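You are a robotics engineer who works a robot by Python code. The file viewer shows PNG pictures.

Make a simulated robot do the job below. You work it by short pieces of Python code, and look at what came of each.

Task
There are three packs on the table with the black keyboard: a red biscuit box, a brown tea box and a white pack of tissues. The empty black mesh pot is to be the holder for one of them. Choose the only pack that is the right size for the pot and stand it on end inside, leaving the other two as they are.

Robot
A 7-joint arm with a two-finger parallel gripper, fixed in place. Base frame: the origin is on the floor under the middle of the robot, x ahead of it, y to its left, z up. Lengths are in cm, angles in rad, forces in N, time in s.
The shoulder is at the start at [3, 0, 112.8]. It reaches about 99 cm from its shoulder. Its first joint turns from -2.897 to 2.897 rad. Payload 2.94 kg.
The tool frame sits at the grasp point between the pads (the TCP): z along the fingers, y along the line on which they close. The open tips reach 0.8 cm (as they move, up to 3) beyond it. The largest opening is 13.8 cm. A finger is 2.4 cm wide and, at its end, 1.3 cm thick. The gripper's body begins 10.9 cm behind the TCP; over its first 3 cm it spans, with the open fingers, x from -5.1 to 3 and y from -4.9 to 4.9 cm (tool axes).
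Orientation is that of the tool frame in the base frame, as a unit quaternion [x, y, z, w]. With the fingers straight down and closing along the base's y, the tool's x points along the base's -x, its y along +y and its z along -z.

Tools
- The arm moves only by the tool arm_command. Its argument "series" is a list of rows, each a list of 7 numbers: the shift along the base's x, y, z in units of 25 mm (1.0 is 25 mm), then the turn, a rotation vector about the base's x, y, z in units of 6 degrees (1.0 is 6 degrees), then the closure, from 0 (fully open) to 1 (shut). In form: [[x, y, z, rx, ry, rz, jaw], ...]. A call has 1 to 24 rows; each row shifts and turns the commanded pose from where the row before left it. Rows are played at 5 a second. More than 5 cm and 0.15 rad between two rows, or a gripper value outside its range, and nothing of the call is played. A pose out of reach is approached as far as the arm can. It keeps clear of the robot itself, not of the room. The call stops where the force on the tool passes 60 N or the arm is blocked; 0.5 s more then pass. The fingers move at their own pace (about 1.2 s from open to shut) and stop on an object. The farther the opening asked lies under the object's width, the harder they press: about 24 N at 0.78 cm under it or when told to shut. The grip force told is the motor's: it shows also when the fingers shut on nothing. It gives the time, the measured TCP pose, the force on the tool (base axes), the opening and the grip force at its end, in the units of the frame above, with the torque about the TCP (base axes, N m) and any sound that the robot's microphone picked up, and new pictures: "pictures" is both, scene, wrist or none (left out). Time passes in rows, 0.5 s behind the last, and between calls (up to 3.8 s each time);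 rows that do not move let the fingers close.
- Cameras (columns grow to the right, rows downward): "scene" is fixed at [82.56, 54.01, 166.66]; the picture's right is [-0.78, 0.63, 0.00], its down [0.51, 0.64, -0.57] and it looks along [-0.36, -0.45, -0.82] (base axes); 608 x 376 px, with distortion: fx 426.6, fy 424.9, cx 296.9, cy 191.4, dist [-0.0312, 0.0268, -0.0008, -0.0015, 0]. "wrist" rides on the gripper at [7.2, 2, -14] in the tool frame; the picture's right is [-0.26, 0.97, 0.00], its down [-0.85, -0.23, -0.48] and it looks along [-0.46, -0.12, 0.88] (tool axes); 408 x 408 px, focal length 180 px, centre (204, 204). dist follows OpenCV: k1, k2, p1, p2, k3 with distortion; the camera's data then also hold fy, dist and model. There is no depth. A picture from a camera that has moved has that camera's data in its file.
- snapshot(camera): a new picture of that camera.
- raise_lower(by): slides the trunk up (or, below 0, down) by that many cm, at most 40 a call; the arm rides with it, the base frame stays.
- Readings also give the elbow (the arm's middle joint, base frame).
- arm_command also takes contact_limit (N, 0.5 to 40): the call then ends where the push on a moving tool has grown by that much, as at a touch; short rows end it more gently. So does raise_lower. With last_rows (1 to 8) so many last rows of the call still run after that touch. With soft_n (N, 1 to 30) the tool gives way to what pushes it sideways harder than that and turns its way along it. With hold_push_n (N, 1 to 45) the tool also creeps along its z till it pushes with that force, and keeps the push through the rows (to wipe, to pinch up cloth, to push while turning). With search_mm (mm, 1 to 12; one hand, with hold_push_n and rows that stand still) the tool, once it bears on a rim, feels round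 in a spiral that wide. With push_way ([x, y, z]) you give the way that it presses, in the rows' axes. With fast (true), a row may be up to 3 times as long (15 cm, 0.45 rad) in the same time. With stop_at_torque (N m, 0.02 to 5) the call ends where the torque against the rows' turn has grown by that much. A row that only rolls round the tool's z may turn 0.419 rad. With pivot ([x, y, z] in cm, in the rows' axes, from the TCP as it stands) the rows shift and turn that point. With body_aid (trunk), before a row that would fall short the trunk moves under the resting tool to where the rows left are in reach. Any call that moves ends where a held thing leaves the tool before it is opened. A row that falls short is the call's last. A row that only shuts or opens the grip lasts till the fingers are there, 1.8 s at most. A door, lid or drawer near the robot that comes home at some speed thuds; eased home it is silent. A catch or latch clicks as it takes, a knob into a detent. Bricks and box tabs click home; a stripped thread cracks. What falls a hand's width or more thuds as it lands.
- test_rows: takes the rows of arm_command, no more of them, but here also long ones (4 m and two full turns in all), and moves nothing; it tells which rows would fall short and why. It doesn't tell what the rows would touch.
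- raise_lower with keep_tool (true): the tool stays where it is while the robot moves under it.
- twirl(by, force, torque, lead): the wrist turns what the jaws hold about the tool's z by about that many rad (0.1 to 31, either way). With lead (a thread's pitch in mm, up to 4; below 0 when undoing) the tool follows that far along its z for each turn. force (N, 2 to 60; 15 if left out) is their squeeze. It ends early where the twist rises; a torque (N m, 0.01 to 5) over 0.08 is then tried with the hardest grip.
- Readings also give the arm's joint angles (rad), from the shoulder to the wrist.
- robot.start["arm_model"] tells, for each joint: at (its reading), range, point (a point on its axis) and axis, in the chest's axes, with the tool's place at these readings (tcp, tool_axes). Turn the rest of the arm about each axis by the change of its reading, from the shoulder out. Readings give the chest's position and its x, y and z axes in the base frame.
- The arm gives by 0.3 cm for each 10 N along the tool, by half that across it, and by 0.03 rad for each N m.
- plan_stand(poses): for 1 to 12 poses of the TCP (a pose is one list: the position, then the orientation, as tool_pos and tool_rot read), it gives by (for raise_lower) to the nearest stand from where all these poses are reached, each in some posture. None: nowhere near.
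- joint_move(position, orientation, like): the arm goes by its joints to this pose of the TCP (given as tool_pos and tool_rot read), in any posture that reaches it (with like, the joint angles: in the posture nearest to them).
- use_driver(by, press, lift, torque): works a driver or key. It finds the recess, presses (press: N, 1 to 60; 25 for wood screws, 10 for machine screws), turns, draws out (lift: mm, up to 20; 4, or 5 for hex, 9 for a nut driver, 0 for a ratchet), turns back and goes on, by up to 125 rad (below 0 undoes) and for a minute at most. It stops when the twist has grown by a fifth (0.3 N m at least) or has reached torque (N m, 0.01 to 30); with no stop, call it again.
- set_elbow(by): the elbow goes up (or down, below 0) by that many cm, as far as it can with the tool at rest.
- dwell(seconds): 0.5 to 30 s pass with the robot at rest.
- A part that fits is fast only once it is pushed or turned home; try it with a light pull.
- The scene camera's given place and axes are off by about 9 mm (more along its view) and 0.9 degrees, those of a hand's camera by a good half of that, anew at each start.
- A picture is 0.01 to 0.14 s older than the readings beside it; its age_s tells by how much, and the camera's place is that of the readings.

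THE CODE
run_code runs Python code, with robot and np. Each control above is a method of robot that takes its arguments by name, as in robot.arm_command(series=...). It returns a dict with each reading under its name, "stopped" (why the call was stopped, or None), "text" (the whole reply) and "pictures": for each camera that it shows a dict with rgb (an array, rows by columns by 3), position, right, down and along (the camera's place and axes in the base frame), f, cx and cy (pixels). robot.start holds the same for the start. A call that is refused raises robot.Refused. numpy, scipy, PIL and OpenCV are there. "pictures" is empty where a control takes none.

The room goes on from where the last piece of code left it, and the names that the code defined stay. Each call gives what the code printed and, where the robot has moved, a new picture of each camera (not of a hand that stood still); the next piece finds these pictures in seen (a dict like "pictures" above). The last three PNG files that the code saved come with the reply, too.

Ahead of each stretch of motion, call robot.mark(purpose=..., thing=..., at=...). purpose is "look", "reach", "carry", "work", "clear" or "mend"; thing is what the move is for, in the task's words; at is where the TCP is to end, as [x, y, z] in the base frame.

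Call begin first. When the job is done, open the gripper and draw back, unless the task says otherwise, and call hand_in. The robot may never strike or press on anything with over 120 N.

Request:
begin()

```text
The code runs in /workdir/runs/start0.
time: 0.0
tool_pos: [38.72, 6.84, 113.65]
tool_rot: [0.0, 1.0, 0.0, 0.001]
ft_force: [0.6, 0.3, -0.2]
wrist_torque: [0.03, -0.01, 0.01]
grip_width: 13.8
finger_force: 0.2
joint angles: [-0.098, -0.035, 0.087, 1.937, 0.003, 1.239, 0.185]
elbow: [5.05, 0.57, 149.02]
trunk travel left (down, up): [-34.8, 10.5]
chest position: [-0.02, 0.01, 112.78]
chest axes: [[1.0, 0.0, 0.0], [0.0, 1.0, 0.0], [0.0, 0.0, 1.0]]
at 0 s; pictures: scene, wrist
```

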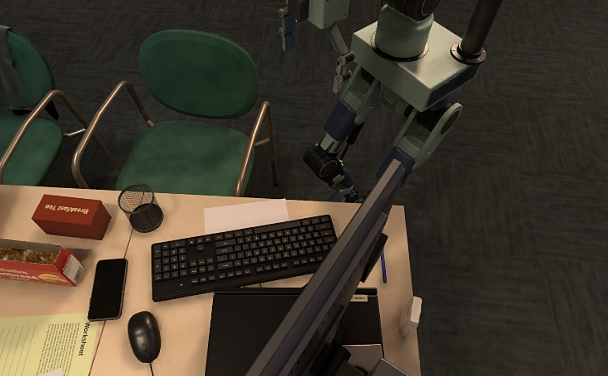

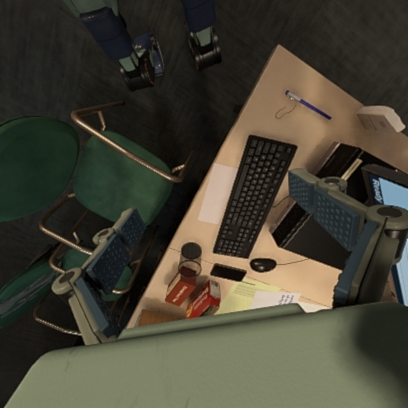

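```python
from PIL import Image
import cv2
print(robot.start.keys())
for k,v in robot.start.items():
    if k not in('pictures',): print(k, v)
P0=robot.start['pictures']
for c,p in P0.items():
    print(c,{k:v for k,v in p.items() if k!='rgb'})
def up(p,name,s=3,box=None):
    im=Image.fromarray(p['rgb'])
    if box: im=im.crop(box)
    im=im.resize((im.width*s,im.height*s),Image.BICUBIC); im.save(name)
up(P0['scene'],'s.png',3); up(P0['wrist'],'w.png',3)
```

```text
dict_keys(['stopped', 'text', 'time', 'tool_pos', 'tool_rot', 'ft_force', 'wrist_torque', 'grip_width', 'finger_force', 'joint angles', 'elbow', 'trunk travel left (down, up)', 'chest position', 'chest axes', 'pictures', 'arm_model'])
stopped None
text time: 0.0
tool_pos: [38.72, 6.84, 113.65]
tool_rot: [0.0, 1.0, 0.0, 0.001]
ft_force: [0.6, 0.3, -0.2]
wrist_torque: [0.03, -0.01, 0.01]
grip_width: 13.8
finger_force: 0.2
joint angles: [-0.098, -0.035, 0.087, 1.937, 0.003, 1.239, 0.185]
elbow: [5.05, 0.57, 149.02]
trunk travel left (down, up): [-34.8, 10.5]
chest position: [-0.02, 0.01, 112.78]
chest axes: [[1.0, 0.0, 0.0], [0.0, 1.0, 0.0], [0.0, 0.0, 1.0]]
time 0.0
tool_pos [38.72, 6.84, 113.65]
tool_rot [0.0, 1.0, 0.0, 0.001]
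ft_force [0.6, 0.3, -0.2]
wrist_torque [0.03, -0.01, 0.01]
grip_width 13.8
finger_force 0.2
joint angles [-0.098, -0.035, 0.087, 1.937, 0.003, 1.239, 0.185]
elbow [5.05, 0.57, 149.02]
trunk travel left (down, up) [-34.8, 10.5]
chest position [-0.02, 0.01, 112.78]
chest axes [[1.0, 0.0, 0.0], [0.0, 1.0, 0.0], [0.0, 0.0, 1.0]]
arm_model {'at': [-0.09844, -0.03508, 0.08727, 1.93749, 0.00314, 1.23901, 0.18466], 'range': [[-2.86234, 2.86234], [-1.46608, 2.05949], [-2.56563, 2.56563], [0.03491, 2.56563], [-2.86234, 2.86234], [-2.00713, 2.00713], [-3.00197, 3.00197]], 'point': [[3.0, 0.0, -14.0], [3.0, 0.0, 0.0], [2.62, -0.04, 10.79], [5.11, 0.51, 36.1], [16.61, 2.67, 35.68], [38.73, 6.8, 27.93], [38.73, 6.8, 20.93]], 'axis': [[0.0, 0.0, -1.0], [-0.0983, 0.9952, 0.0], [-0.0348, -0.0034, 0.9994], [-0.1847, 0.9828, -0.0031], [0.9294, 0.1736, -0.3258], [-0.1837, 0.983, -0.0001], [-0.0001, -0.0001, -1.0]], 'slides': [False, False, False, False, False, False, False], 'tcp': [38.73, 6.8, 0.73], 'tool_axes': [[-1.0, -0.0001, 0.0001], [-0.0001, 1.0, -0.0001], [-0.0001, -0.0001, -1.0]]}
scene {'position': array([ 82.56,  54.01, 166.66]), 'right': array([-0.7799,  0.6259,  0.    ]), 'down': array([ 0.5133,  0.6396, -0.5723]), 'along': array([-0.3582, -0.4463, -0.82  ]), 'f': 426.6, 'cx': 296.9, 'cy': 191.4, 'fy': 424.9, 'dist': array([-0.0312,  0.0268, -0.0008, -0.0015,  0.    ]), 'model': 'radial', 'age_s': 0.106}
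wrist {'position': array([ 31.41,   8.7 , 127.44]), 'right': array([ 2.620e-01,  9.651e-01, -9.000e-04]), 'down': array([ 0.849 , -0.2301,  0.4757]), 'along': array([ 0.4588, -0.1253, -0.8796]), 'f': 180.2, 'cx': 204.0, 'cy': 204.0, 'age_s': 0.102}
at 0 s; pictures: s.png, w.png
```

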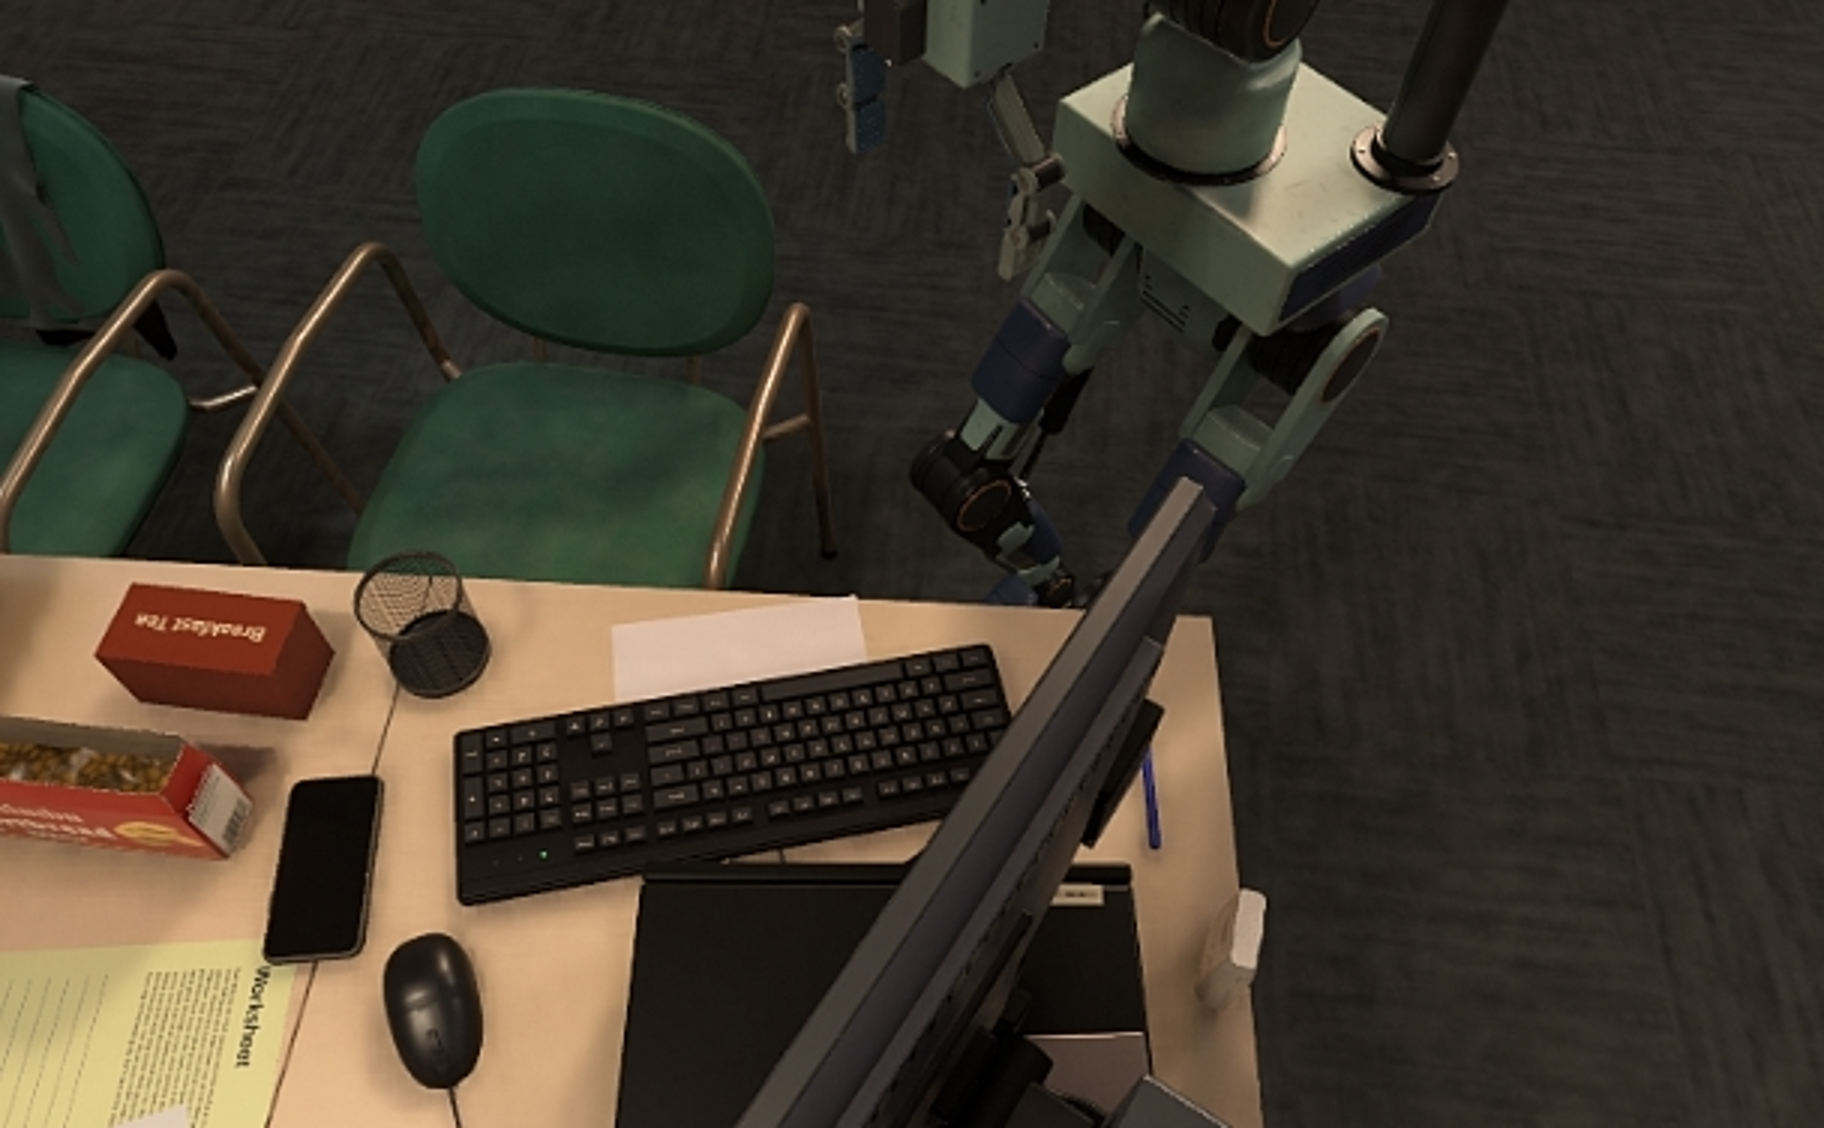

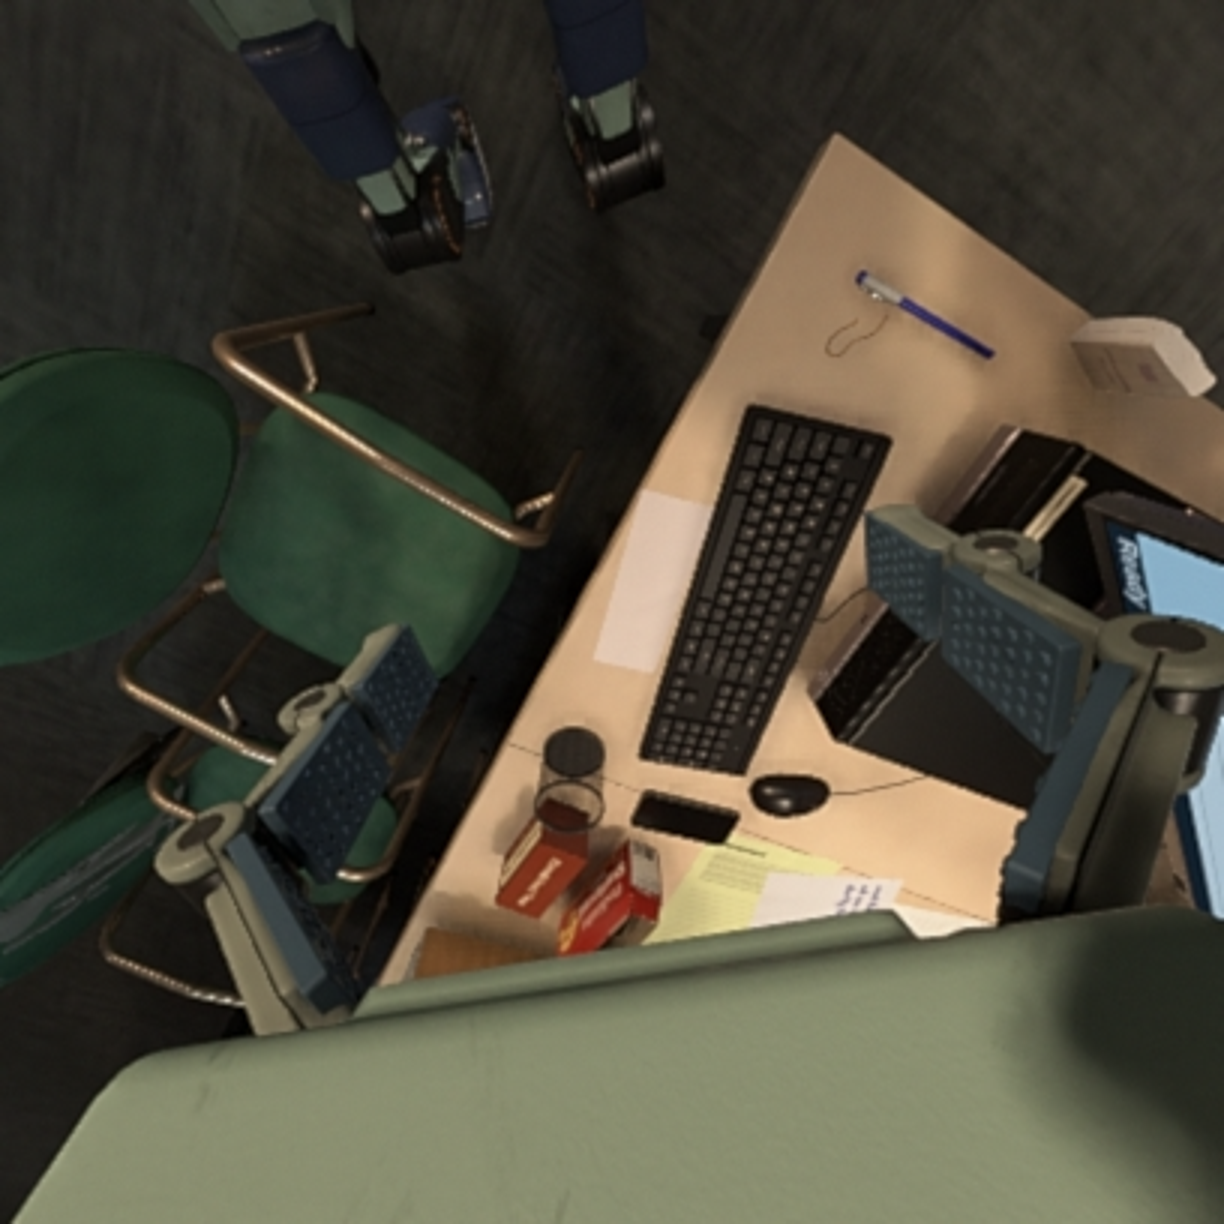

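```python
def ray(p,u,v):
    if 'dist' in p:
        K=np.array([[p['f'],0,p['cx']],[0,p['fy'],p['cy']],[0,0,1]])
        x,y=cv2.undistortPoints(np.array([[[u,v]]],float),K,np.array(p['dist']))[0,0]
    else:
        x,y=(u-p['cx'])/p['f'],(v-p['cy'])/p['f']
    d=p['along']+x*p['right']+y*p['down']
    return np.array(p['position'],float),d/np.linalg.norm(d)
def onz(p,u,v,z):
    o,d=ray(p,u,v); return o+d*(z-o[2])/d[2]
def tri(*obs):
    A=np.zeros((3,3));b=np.zeros(3);R=[]
    for p,u,v in obs:
        o,d=ray(p,u,v);M=np.eye(3)-np.outer(d,d);A+=M;b+=M@o;R.append((o,M))
    X=np.linalg.solve(A,b)
    return X.round(2),[round(float(np.linalg.norm(M@(X-o))),2) for o,M in R]
def proj(p,X):
    X=np.atleast_2d(X)-p['position']
    c=np.stack([X@p['right'],X@p['down'],X@p['along']],1)
    if 'dist' in p:
        K=np.array([[p['f'],0,p['cx']],[0,p['fy'],p['cy']],[0,0,1]])
        return cv2.projectPoints(c,np.zeros(3),np.zeros(3),K,np.array(p['dist']))[0][:,0]
    return c[:,:2]/c[:,2:]*p['f']+[p['cx'],p['cy']]
from PIL import ImageDraw
def zoom(p,name,box,s=10,g=10,gain=1.0,pts=None):
    a=p['rgb']
    if gain!=1: a=(255*(a/255.)**(1/gain)).astype(np.uint8)
    im=Image.fromarray(a).crop(box); im=im.resize((im.width*s,im.height*s),Image.BICUBIC)
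    d=ImageDraw.Draw(im)
    for u in range((box[0]//g+1)*g,box[2],g):
        x=(u-box[0]+.5)*s; d.line([(x,0),(x,8)],fill='cyan'); d.text((x+2,8),str(u),fill='cyan')
        for v in range((box[1]//g+1)*g,box[3],g):
            y=(v-box[1]+.5)*s; d.ellipse([x-1,y-1,x+1,y+1],fill='cyan')
    for v in range((box[1]//g+1)*g,box[3],g):
        y=(v-box[1]+.5)*s; d.line([(0,y),(8,y)],fill='cyan'); d.text((10,y-5),str(v),fill='cyan')
    if pts is not None:
        for u,v in pts:
            x=(u-box[0]+.5)*s;y=(v-box[1]+.5)*s; d.ellipse([x-2,y-2,x+2,y+2],fill='lime')
    im.save(name)
S0,W0=P0['scene'],P0['wrist']
zoom(S0,'a.png',(380,280,450,350),12,gain=1.3)
zoom(W0,'b.png',(340,85,408,150),13,gain=1.3)
zoom(S0,'c.png',(20,170,180,295),7,gain=1.3)
```

```text
at 0 s; pictures: a.png, b.png, c.png
```

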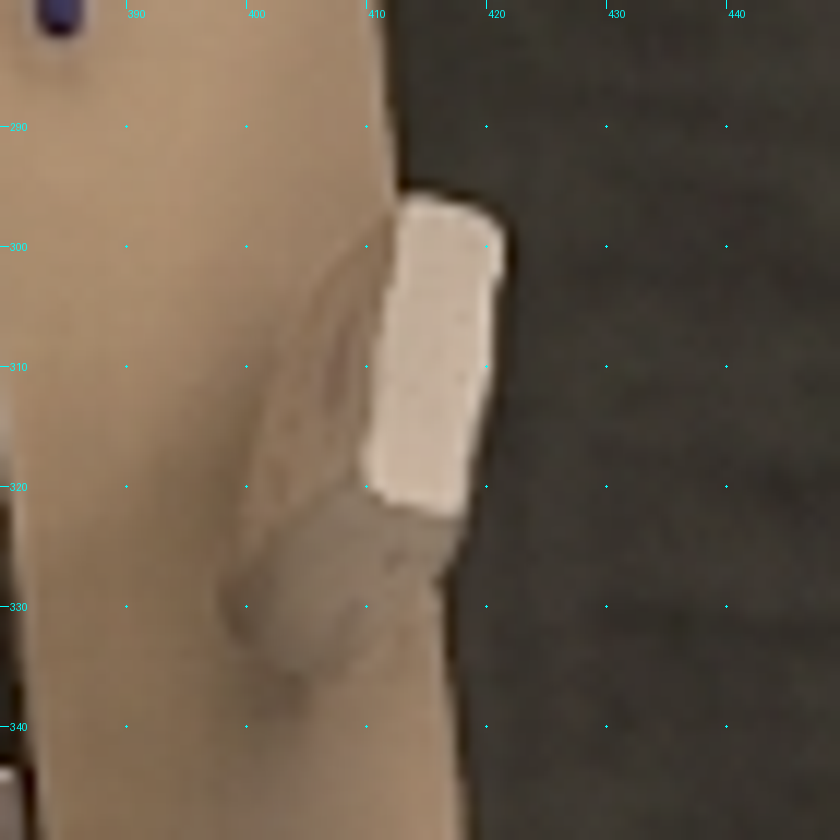

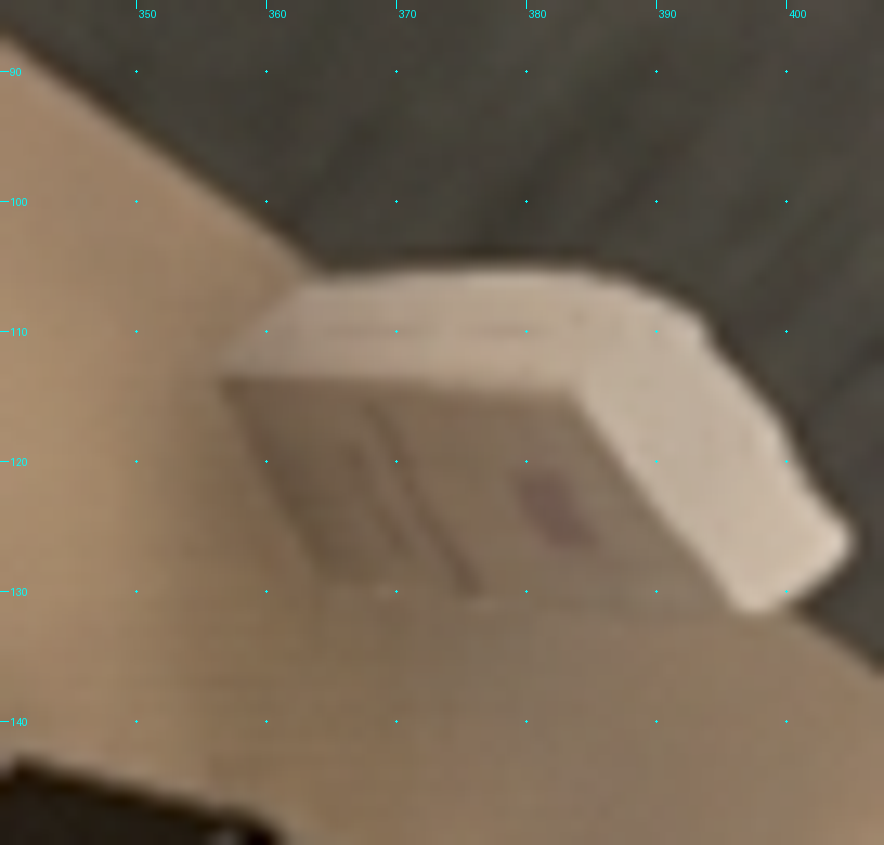

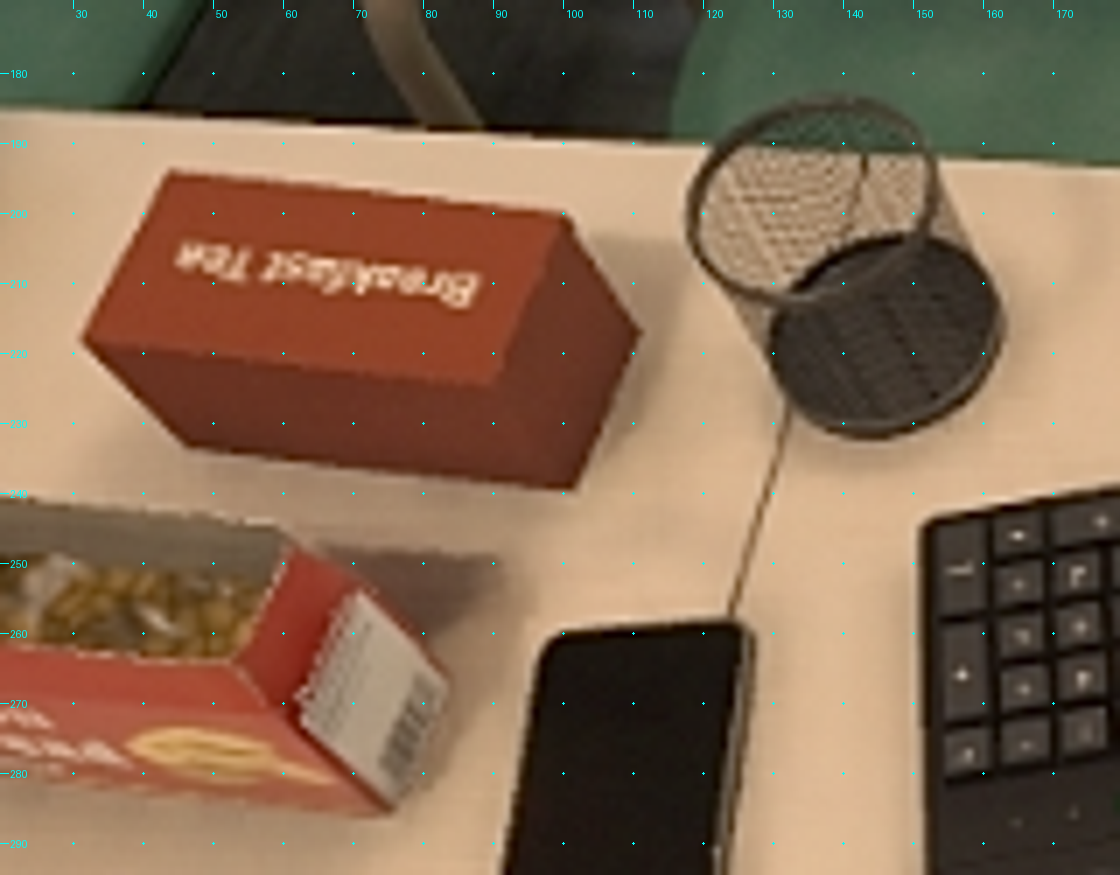

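```python
zoom(W0,'a.png',(150,225,260,330),9,gain=1.3)
zoom(W0,'b.png',(300,130,408,330),5,gain=1.6)
f=lambda a,b:((a/3-.33),(b/3-.33))
for n,s,w in [('desk corner',(1212,617),(836,133)),('pen tip',(1155,847),(992,354)),('paper corner',(856,597),(643,490)),('paper c2',(612,627),(595,659)),('kbd fl',(990,646),(750,405)),('kbd fr',(455,732),(640,758)),('kbd br',(461,905),(743,773)),('pot base',(440,655),(574,752)),('pot top',(410,596),(570,803)),('mouse',(433,1005),(790,795)),('monitor corner',(1185,478),(1088,497))]:
    print(n,tri((S0,*f(*s)),(W0,*f(*w))))
```

```text
desk corner (array([25.06, 26.14, 78.2 ]), [0.89, 0.89])
pen tip (array([42.85, 37.65, 77.51]), [1.15, 1.15])
paper corner (array([46.55,  6.59, 77.41]), [1.45, 1.45])
paper c2 (array([64.18, -3.52, 76.76]), [1.73, 1.73])
kbd fl (array([41.4 , 17.37, 78.54]), [1.23, 1.23])
kbd fr (array([79.1 , -2.02, 77.79]), [1.79, 1.79])
kbd br (array([85.42, 10.14, 77.11]), [1.54, 1.54])
pot base (array([76.8 , -9.9 , 76.78]), [1.68, 1.68])
pot top (array([76.68, -9.83, 85.17]), [1.76, 1.76])
mouse (array([90.34, 15.48, 77.53]), [1.46, 1.46])
monitor corner (array([ 40.42,  26.03, 107.62]), [2.06, 2.06])
at 0 s; pictures: a.png, b.png
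```

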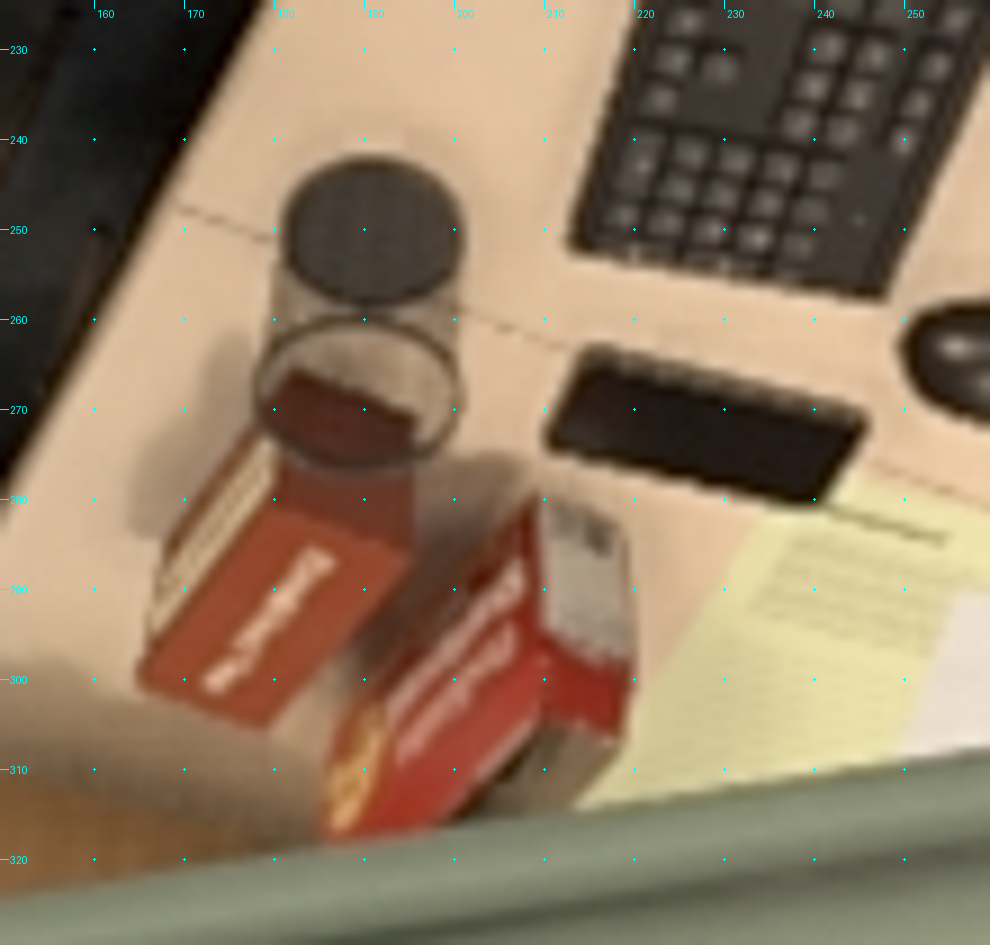

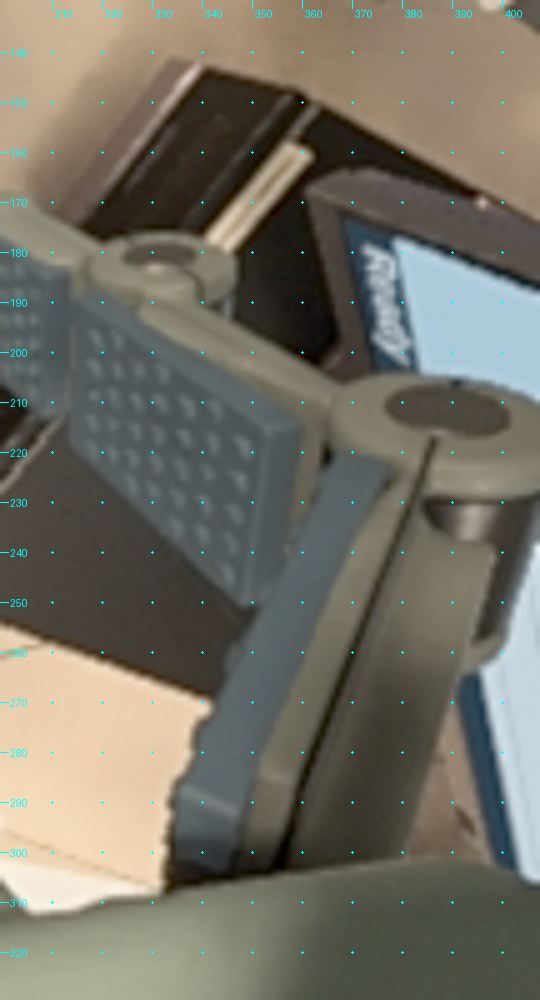

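```python
zoom(S0,'a.png',(140,185,420,376),5,gain=1.6,g=20)
zoom(W0,'b.png',(160,30,400,290),5,gain=1.4,g=20)
zoom(S0,'c.png',(260,0,500,130),6,gain=1.6,g=20)
```

```text
at 0 s; pictures: a.png, b.png, c.png
```

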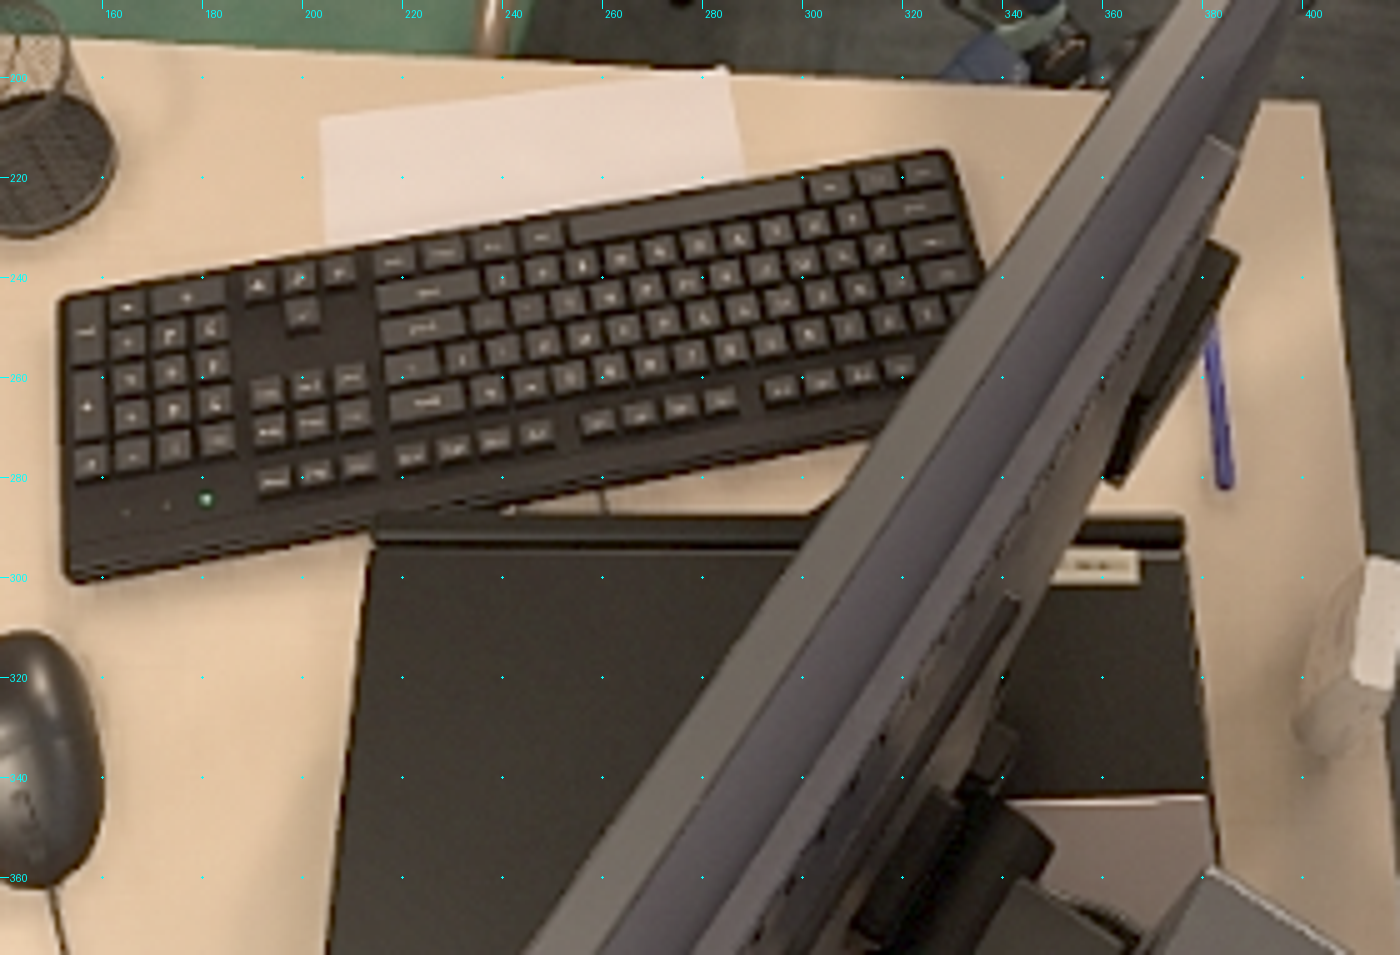

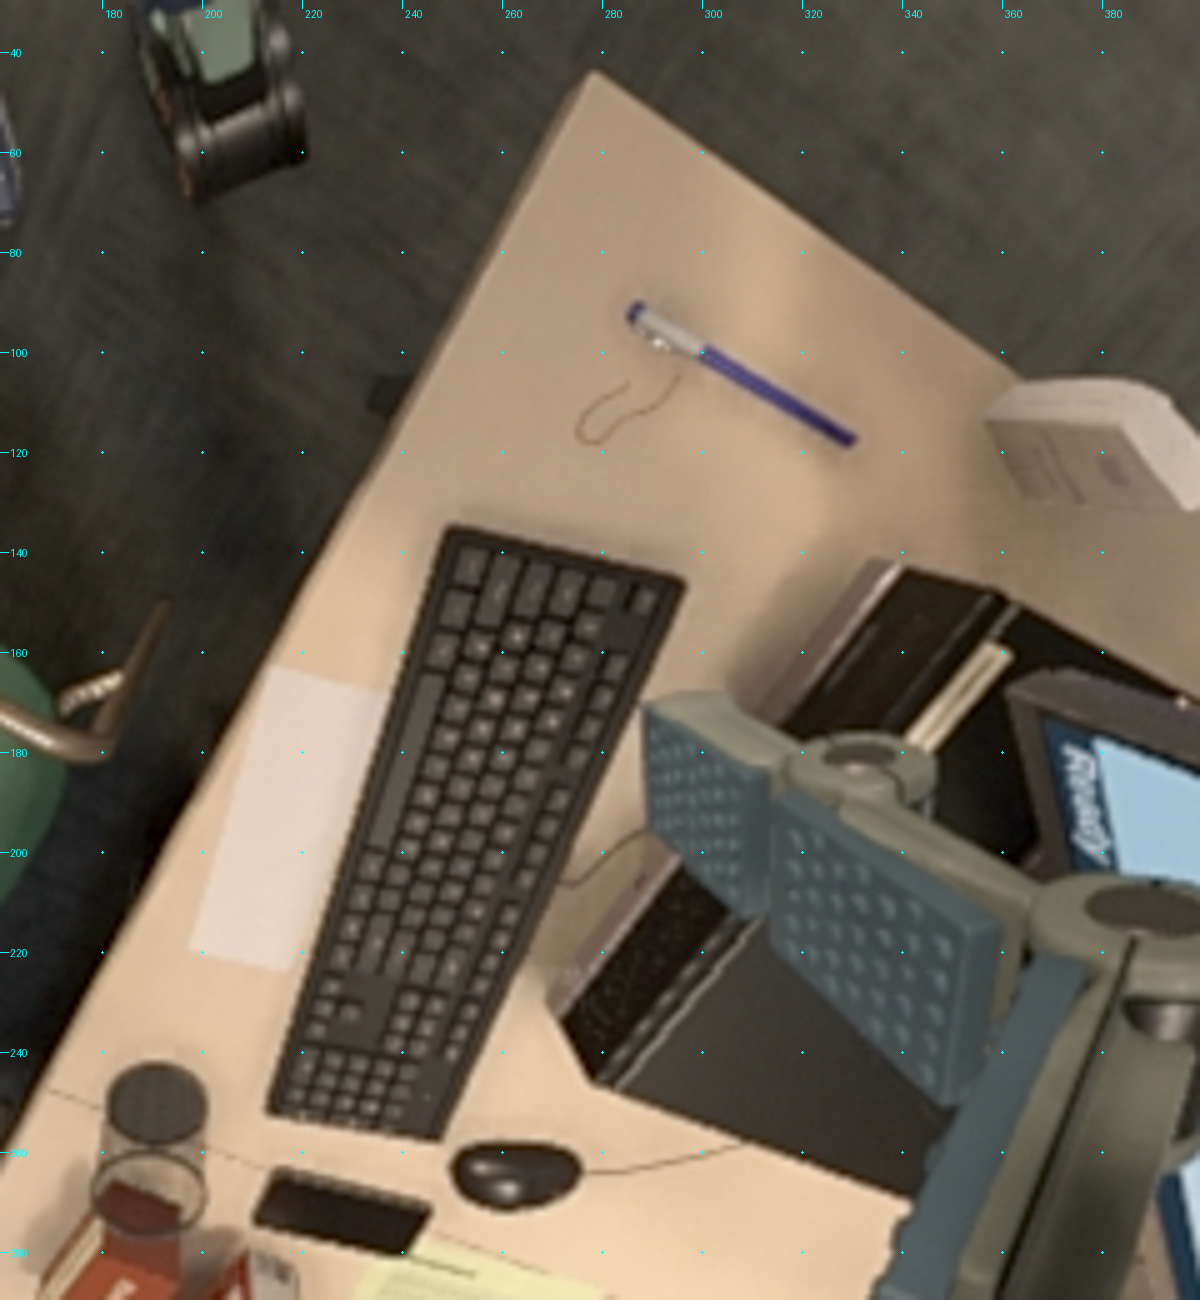

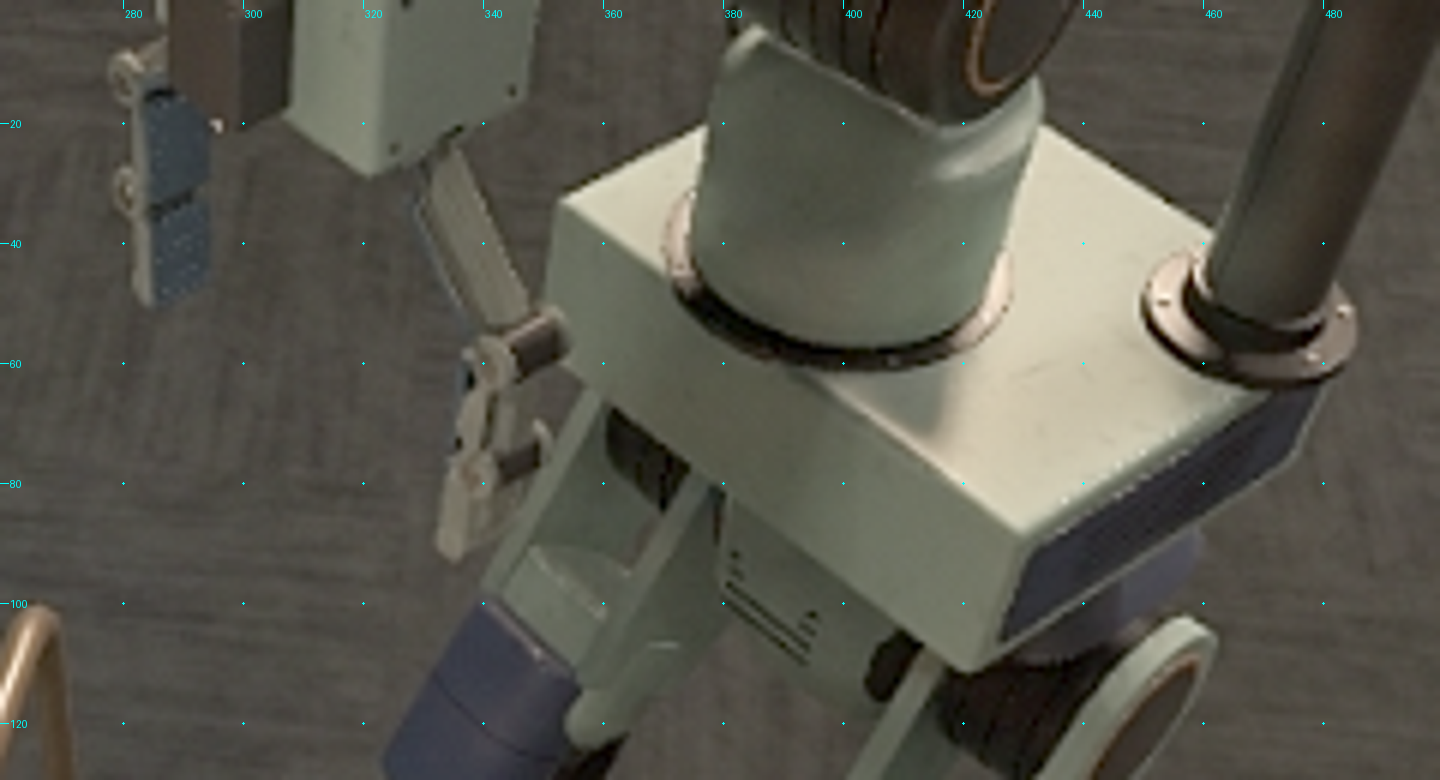

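```python
from scipy.spatial.transform import Rotation as Rot
from scipy.optimize import least_squares
def tool(r): return np.array(r['tool_pos'],float),Rot.from_quat(r['tool_rot']).as_matrix()
T0=tool(robot.start)
tips=np.array([[1.2,6.9,.8],[-1.2,6.9,.8],[1.2,-6.9,.8],[-1.2,-6.9,.8]])
tw=tips@T0[1].T+T0[0]
print(proj(S0,tw).round(1),proj(W0,tw).round(1), proj(S0,[3,0,98.8]))
def adjS(p,x):
    q=dict(p);R=Rot.from_rotvec(x[:3]).as_matrix()
    for k in('right','down','along'): q[k]=R@p[k]
    q['position']=p['position']+x[3:6];return q
def adjW(p,T,x):
    return adjS(p,np.r_[T[1]@x[:3],T[1]@x[3:6]])
views={'S':(S0,None),'W0':(W0,T0)}
# name: (obs, height over desk or None)
pts={
'corner':({'S':(403.3,205),'W0':(278.2,43.5)},0),
'pen':({'S':(384.8,282),'W0':(330.3,118)},0.5),
'pap1':({'S':(284.8,197.8),'W0':(213.6,162.4)},0),
'pap2':({'S':(203.6,208.4),'W0':(197.6,219.4)},0),
'potb':({'S':(146,217.5),'W0':(191,250.3)},0.3),
'pott':({'S':(135.6,198.2),'W0':(189.4,268.2)},None),
'tea1':({'S':(100.3,200),'W0':(180.5,281)},None),
'tea2':({'S':(89.7,224.5),'W0':(195.5,286)},None),
'tea3':({'S':(31.2,217.8),'W0':(179,305.5)},None),
'tea4':({'S':(43.7,193.8),'W0':(164.5,300.6)},None),
'tea5':({'S':(111.2,216.8),'W0':(182,265.3)},0),
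'tea6':({'S':(101.7,239.5),'W0':(195.7,270.3)},0),
'label':({'S':(367,301),'W0':(362,160.5)},None),
'label2':({'S':(366.5,295),'W0':(357.8,158.3)},None),
'pc':({'S':(214,287.6),'W0':(278,245.8)},None),
'led':({'S':(180.8,284.2),'W0':(245,249)},None),
'kb1':({'S':(329.3,214),'W0':(249,134.2)},None),
}
known=[('S',tw[3],(285.5,50.5),1.5),('S',tw[2],(294,45.5),1.5),('S',tw[1],(332.5,90.5),2),
('W0',tw[0],(288,170.5),2),('W0',tw[1],(289.5,196),2),('W0',tw[2],(136,208.5),2),('W0',tw[3],(146,227),2)]
def cams(x): return {k:(adjS(p,x[:6]) if T is None else adjW(p,T,x[6:12])) for k,(p,T) in views.items()}
def BA(verbose=True):
    names=list(pts); X0=[tri(*[(views[k][0],*uv) for k,uv in pts[n][0].items()])[0] for n in names]
    x0=np.r_[np.zeros(12),77,np.ravel(X0)]
    def res(x):
        C=cams(x);r=[x[:3]/.011,x[3:6]/.7,x[6:9]/.006,x[9:12]/.35]
        for i,n in enumerate(names):
            X=x[13+3*i:16+3*i]
            for k,uv in pts[n][0].items(): r.append((proj(C[k],X)[0]-uv)/.6)
            if pts[n][1] is not None: r.append([(X[2]-x[12]-pts[n][1])/.15])
        for k,X,uv,s in known: r.append((proj(C[k],X)[0]-uv)/s)
        return np.concatenate(r)
    s=least_squares(res,x0,loss='soft_l1',x_scale='jac');x=s.x
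    sd=np.sqrt(np.diag(np.linalg.inv(s.jac.T@s.jac)))
    print('cost',s.cost,'S',np.degrees(x[:3]).round(2),x[3:6].round(2),'W',np.degrees(x[6:9]).round(2),x[9:12].round(2),'desk',x[12].round(2),sd[12].round(2))
    X={n:x[13+3*i:16+3*i] for i,n in enumerate(names)}
    C=cams(x)
    if verbose:
        for i,n in enumerate(names): print(n,X[n].round(2),sd[13+3*i:16+3*i].round(2),[ (proj(C[k],X[n])[0]-uv).round(1).tolist() for k,uv in pts[n][0].items()])
    return x,C,X
x,C,X=BA()
S,W=C['S'],C['W0'];zd=x[12]
for s,w in [((413,295.5),(384,115)),((421.8,298.5),(392.5,108.5)),((418,323),(405.5,126.5)),((409.3,320.5),(397,132.5))]:
    print('tis top',tri((S,*s),(W,*w)))
print('bottom',onz(W,356.3,113.5,zd),onz(W,364.5,129.5,zd),onz(W,363.5,106,zd),onz(S,398,331,zd),onz(S,406,336,zd))
print('pot rim',[onz(S,*uv,X['pott'][2]).round(1) for uv in [(117.5,201),(153.7,195),(139,183),(132,213.3)]])
print('monitor');
for z in (105,110,115,120,125): print(z,onz(S,395,159,z).round(1),onz(S,245,375,z).round(1),onz(S,405,167,z).round(1))
for z in (88,92,96,100): print(z,onz(W,360.5,167,z).round(1))
```

```text
[[350.8  93.4]
 [341.2  99. ]
 [303.3  56.2]
 [293.8  61. ]] [[281.8 169. ]
 [283.5 194.2]
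 [130.4 206.8]
 [141.2 227.3]] [[407.53098368  48.60604618]]
cost 12.124768799706018 S [ 1.3   0.02 -0.13] [-0.36  0.82 -0.09] W [0.02 0.16 0.11] [ 0.13 -0.44  0.1 ] desk 74.37 0.59
corner [23.47 27.65 74.37] [0.34 0.29 0.6 ] [[0.0, -0.0], [0.0, 0.0]]
pen [42.43 39.55 74.86] [0.3  0.37 0.59] [[-0.0, -0.0], [0.1, 0.0]]
pap1 [45.96  7.07 74.37] [0.26 0.25 0.6 ] [[0.1, 0.0], [-0.1, 0.1]]
pap2 [64.04 -3.14 74.37] [0.37 0.34 0.6 ] [[0.1, 0.0], [-0.0, 0.1]]
potb [76.74 -9.51 74.68] [0.48 0.41 0.6 ] [[0.0, 0.1], [-0.1, 0.0]]
pott [76.69 -9.45 83.54] [0.46 0.39 0.53] [[0.1, 0.1], [-0.1, 0.1]]
tea1 [ 83.31 -15.02  82.37] [0.53 0.46 0.56] [[0.0, 0.0], [-0.0, 0.0]]
tea2 [ 88.03 -10.7   81.88] [0.57 0.44 0.58] [[0.0, 0.0], [-0.0, 0.0]]
tea3 [ 97.75 -20.63  81.88] [0.68 0.56 0.6 ] [[-0.0, -0.0], [0.0, -0.0]]
tea4 [ 93.05 -25.2   82.03] [0.64 0.59 0.59] [[0.0, 0.1], [-0.1, 0.1]]
tea5 [ 83.45 -15.33  74.39] [0.55 0.48 0.61] [[-0.2, -0.1], [0.2, -0.6]]
tea6 [ 88.01 -10.86  74.36] [0.58 0.46 0.61] [[-0.1, -0.1], [0.2, -0.0]]
label [52.15 41.76 84.26] [0.3  0.37 0.51] [[0.1, -0.0], [-0.1, 0.1]]
label2 [51.34 40.77 84.19] [0.3  0.36 0.51] [[0.1, -0.0], [-0.0, 0.1]]
pc [74.32 20.31 83.86] [0.42 0.3  0.55] [[0.3, 0.1], [-0.3, 0.4]]
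led [79.   11.34 75.49] [0.49 0.54 1.14] [[-0.6, -0.3], [1.1, -3.9]]
kb1 [40.67 18.24 75.39] [0.25 0.24 0.63] [[-0.1, -0.0], [0.0, -0.1]]
tis top (array([43.31, 46.55, 82.45]), [0.03, 0.03])
tis top (array([42.39, 48.12, 82.45]), [0.06, 0.06])
tis top (array([46.99, 51.13, 83.06]), [0.0, 0.0])
tis top (array([47.92, 49.69, 82.93]), [0.01, 0.01])
bottom [43.20086175 46.33849851 74.37062603] [47.96178192 48.96567091 74.37062603] [41.84009942 47.91674985 74.37062603] [47.99013882 49.19814723 74.37062603] [47.42500878 51.02343561 74.37062603]
pot rim [array([ 80.3, -11.4,  83.5]), array([73. , -7.7, 83.5]), array([ 74.1, -12.9,  83.5]), array([79.2, -6.3, 83.5])]
monitor
105 [ 36.8  28.8 105. ] [ 79.9  42.2 105. ] [ 36.7  31.2 105. ]
110 [ 40.5  30.9 110. ] [ 80.1  43.2 110. ] [ 40.4  33.1 110. ]
115 [ 44.2  33.  115. ] [ 80.2  44.3 115. ] [ 44.1  35.  115. ]
120 [ 47.9  35.1 120. ] [ 80.4  45.3 120. ] [ 47.8  37.  120. ]
125 [ 51.5  37.2 125. ] [ 80.6  46.3 125. ] [ 51.5  38.9 125. ]
88 [51.8 38.7 88. ]
92 [49.7 35.6 92. ]
96 [47.6 32.5 96. ]
100 [ 45.5  29.4 100. ]
at 0 s; pictures: none, as the robot has not moved
```

```python
del pts['led']
x,C,X=BA(False);S,W=C['S'],C['W0'];zd=x[12]
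print('biscuit',tri((S,83.5,267),(W,208.5,280)),tri((S,75.5,286),(W,219,284)),tri((S,61,246),(W,209.5,303)),tri((S,52.5,264),(W,218.5,306.5)))
# monitor left edge plane from wrist, cut by scene ray of top-left corner
o,d1=ray(W,360.5,167);_,d2=ray(W,408,182.5);n=np.cross(d1,d2)
os_,ds=ray(S,394.5,159);t=((o-os_)@n)/(ds@n);M=os_+t*ds;print('mon top-left',M, onz(S,245,375,M[2]),onz(S,405,167,M[2]-1))
# finger joints in the tool frame
tt=lambda X:((X-T0[0])@T0[1]).round(2)
for nme,uv in [('R distal knuckle',(331,181)),('R mid knuckle',(389,212)),('L distal',(103,233)),('L mid',(67,277))]:
    o,d=ray(W,*uv);o=tt(o);d=d@T0[1]
    print(nme,[(o+d*(xx-o[0])/d[0]).round(2) for xx in(1.2,1.5,1.8)])
for nme,uv in [('R distal knuckle',(338,78)),('R mid knuckle',(341,59.5)),('L distal',(280.5,31)),('L mid',(280.5,12))]:
    o,d=ray(S,*uv);o=tt(o);d=d@T0[1]
    print(nme,[(o+d*(xx-o[0])/d[0]).round(2) for xx in(-1.2,-1.5,-1.8)])
def ori(yaw,tilt):
    return Rot.from_euler('z',yaw,degrees=True)*Rot.from_euler('y',-tilt,degrees=True)*Rot.from_quat([0,1,0,0])
print(ori(33.7,20).as_matrix().round(2))
for t in (0,8,12,15,20):
    print(t,robot.plan_stand(poses=[[45.15,48.87,83.5,*ori(33.7,t).as_quat()],[76.7,-9.5,84,*ori(-7,t).as_quat()],[76.7,-9.5,96,*ori(-7,t).as_quat()]])['text'])
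```

```text
cost 4.997762899877085 S [ 1.19  0.04 -0.09] [-0.35  1.01 -0.18] W [-0.    0.11  0.12] [ 0.15 -0.44  0.09] desk 74.42 0.6
biscuit (array([94.5 , -6.89, 74.69]), [0.34, 0.34]) (array([97.7 , -3.15, 75.16]), [0.21, 0.21]) (array([94.75, -7.03, 85.08]), [0.0, 0.0]) (array([97.75, -4.19, 85.05]), [0.05, 0.05])
mon top-left [ 48.28531032  35.36742605 120.46632245] [ 80.45438488  45.49390534 120.46632245] [ 47.42467721  36.84640687 119.46632245]
R distal knuckle [array([ 1.2 ,  8.24, -2.68]), array([ 1.5 ,  7.91, -3.21]), array([ 1.8 ,  7.58, -3.74])]
R mid knuckle [array([ 1.2 ,  8.38, -6.68]), array([ 1.5 ,  8.05, -7.01]), array([ 1.8 ,  7.71, -7.35])]
L distal [array([ 1.2 , -8.46, -2.42]), array([ 1.5 , -7.99, -2.96]), array([ 1.8 , -7.51, -3.51])]
L mid [array([ 1.2 , -8.5 , -6.54]), array([ 1.5 , -8.02, -6.89]), array([ 1.8 , -7.55, -7.23])]
R distal knuckle [array([-1.2 ,  8.12, -2.71]), array([-1.5 ,  8.4 , -3.06]), array([-1.8 ,  8.68, -3.42])]
R mid knuckle [array([-1.2 ,  8.29, -6.78]), array([-1.5 ,  8.57, -7.1 ]), array([-1.8 ,  8.86, -7.43])]
L distal [array([-1.2 , -8.22, -2.99]), array([-1.5 , -7.82, -3.34]), array([-1.8 , -7.43, -3.69])]
L mid [array([-1.2 , -8.11, -7.04]), array([-1.5 , -7.71, -7.37]), array([-1.8 , -7.31, -7.69])]
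[[-0.78 -0.55  0.28]
 [-0.52  0.83  0.19]
 [-0.34 -0.   -0.94]]
0 by: None
8 by: None
12 by: None
15 by: None
20 by: 0.0
at 0 s; pictures: scene, wrist
```

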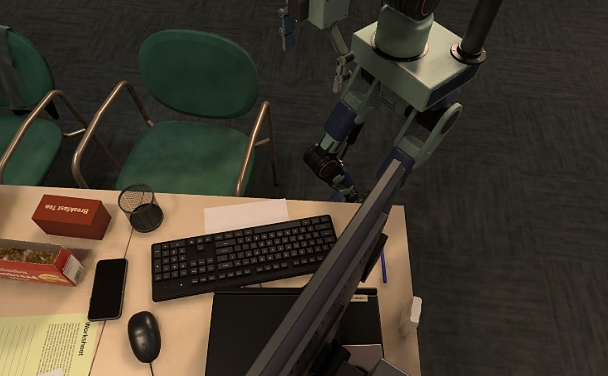

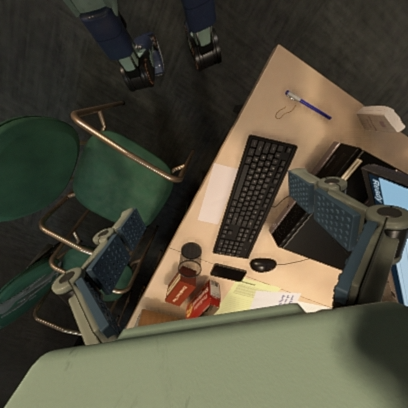

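```python
for t in (15,16,17,18,19,20):
    print(t,[robot.plan_stand(poses=[p])['text'] for p in [[45.15,48.87,83.5,*ori(33.7,t).as_quat()],[76.4,-9.5,84,*ori(-7,t).as_quat()],[76.4,-9.5,95,*ori(-7,t).as_quat()]]])
from scipy.interpolate import CubicSpline
from scipy.spatial.transform import Slerp
def path(p0,R0,via,R1,j0,j1,n,ease=True,rot_end=1.0):
    Pn=np.array([p0]+list(via),float);s=np.r_[0,np.cumsum(np.linalg.norm(np.diff(Pn,axis=0),axis=1))];s/=s[-1]
    cs=CubicSpline(s,Pn,bc_type='natural');u=np.linspace(0,1,n+1)
    if ease: u=.35*u+.65*(.5-.5*np.cos(np.pi*u))
    Q=cs(u);Rs=Slerp([0,1],Rot.concatenate([R0,R1]))(np.clip(u/rot_end,0,1))
    rows=[[*((Q[i+1]-Q[i])/2.5),*((Rs[i+1]*Rs[i].inv()).as_rotvec()/np.radians(6)),j0+(j1-j0)*u[i+1]] for i in range(n)]
    return np.round(rows,4).tolist(),Q,Rs
Rg=ori(33.7,19)
rows,Q,Rs=path(T0[0],Rot.from_matrix(T0[1]),[(34,24,109),(34,39,102)],Rg,0,.55,16)
print(Q.round(1));print(robot.test_rows(series=rows)['text'])
AM=robot.start['arm_model']
def fk(q,chest=(0,0,112.78)):
    R=np.eye(3);t=np.zeros(3);out=[]
    for i in range(7):
        p=R@np.array(AM['point'][i])+t;a=R@np.array(AM['axis'][i]);Ri=Rot.from_rotvec(a/np.linalg.norm(a)*(q[i]-AM['at'][i])).as_matrix()
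        R=Ri@R;t=Ri@(t-p)+p;out.append(p+chest)
    out.append(R@np.array(AM['tcp'])+t+chest);return np.array(out)
```

```text
15 ['by: 0.0', 'by: 0.0', 'by: 0.0']
16 ['by: 0.0', 'by: 0.0', 'by: 0.0']
17 ['by: 0.0', 'by: 0.0', 'by: 0.0']
18 ['by: 0.0', 'by: 0.0', 'by: 0.0']
19 ['by: 0.0', 'by: 0.0', 'by: 0.0']
20 ['by: 0.0', 'by: 0.0', 'by: 0.0']
[[ 38.7   6.8 113.6]
 [ 38.4   7.8 113.4]
 [ 37.9   9.1 113.2]
 [ 37.4  10.8 112.8]
 [ 36.7  12.8 112.3]
 [ 36.   15.2 111.7]
 [ 35.3  17.7 111. ]
 [ 34.6  20.4 110.2]
 [ 34.1  23.2 109.3]
 [ 33.8  25.9 108.3]
 [ 33.6  28.5 107.1]
 [ 33.6  31.  106. ]
 [ 33.7  33.2 104.9]
 [ 33.8  35.2 103.9]
 [ 33.9  36.8 103.1]
 [ 33.9  38.1 102.5]
 [ 34.   39.  102. ]]
every row is in reach
at 0 s; pictures: scene, wrist
```

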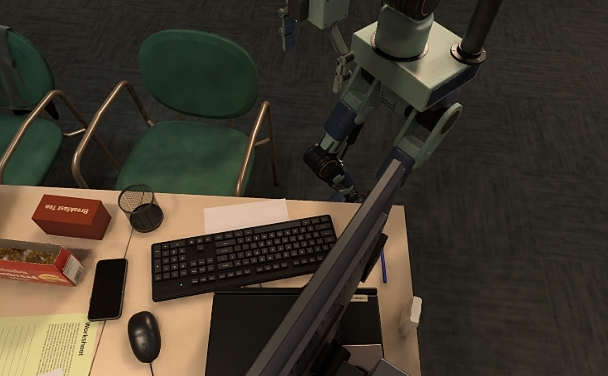

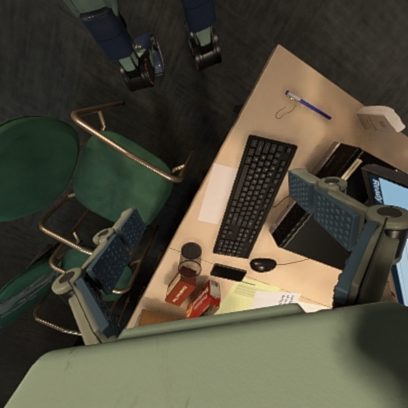

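```python
Rg=ori(33.7,18)
goal=(37.5,43.7,97)
rows,Q,Rs=path(T0[0],Rot.from_matrix(T0[1]),[(33.5,27,107),goal],Rg,0,.58,18)
robot.mark(purpose='reach',thing='white pack of tissues',at=list(goal))
r=robot.arm_command(series=rows,pictures='both');print(r['text'])
r1=r;T1=tool(r);W1=r['pictures']['wrist'];S1=r['pictures']['scene']
up(W1,'w.png',3);zoom(S1,'s.png',(360,120,600,376),5,g=20,gain=1.4)
```

```text
time: 4.1
tool_pos: [37.45, 43.61, 96.89]
tool_rot: [-0.288, 0.945, 0.046, 0.146]
ft_force: [1.0, 1.2, -0.3]
wrist_torque: [0.01, 0.02, -0.01]
grip_width: 5.95
finger_force: 0.1
joint angles: [-0.66, 0.494, 0.374, 1.826, -0.506, 0.616, 0.759]
elbow: [17.74, 13.37, 143.22]
joints allow a turn about the tool's z of: [3.491, -4.189]
trunk travel left (down, up): [-34.8, 10.5]
chest position: [-0.02, 0.0, 112.78]
chest axes: [[1.0, 0.0, 0.0], [0.0, 1.0, 0.0001], [0.0, -0.0001, 1.0]]
at 4 s; pictures: scene, wrist, w.png, s.png
```

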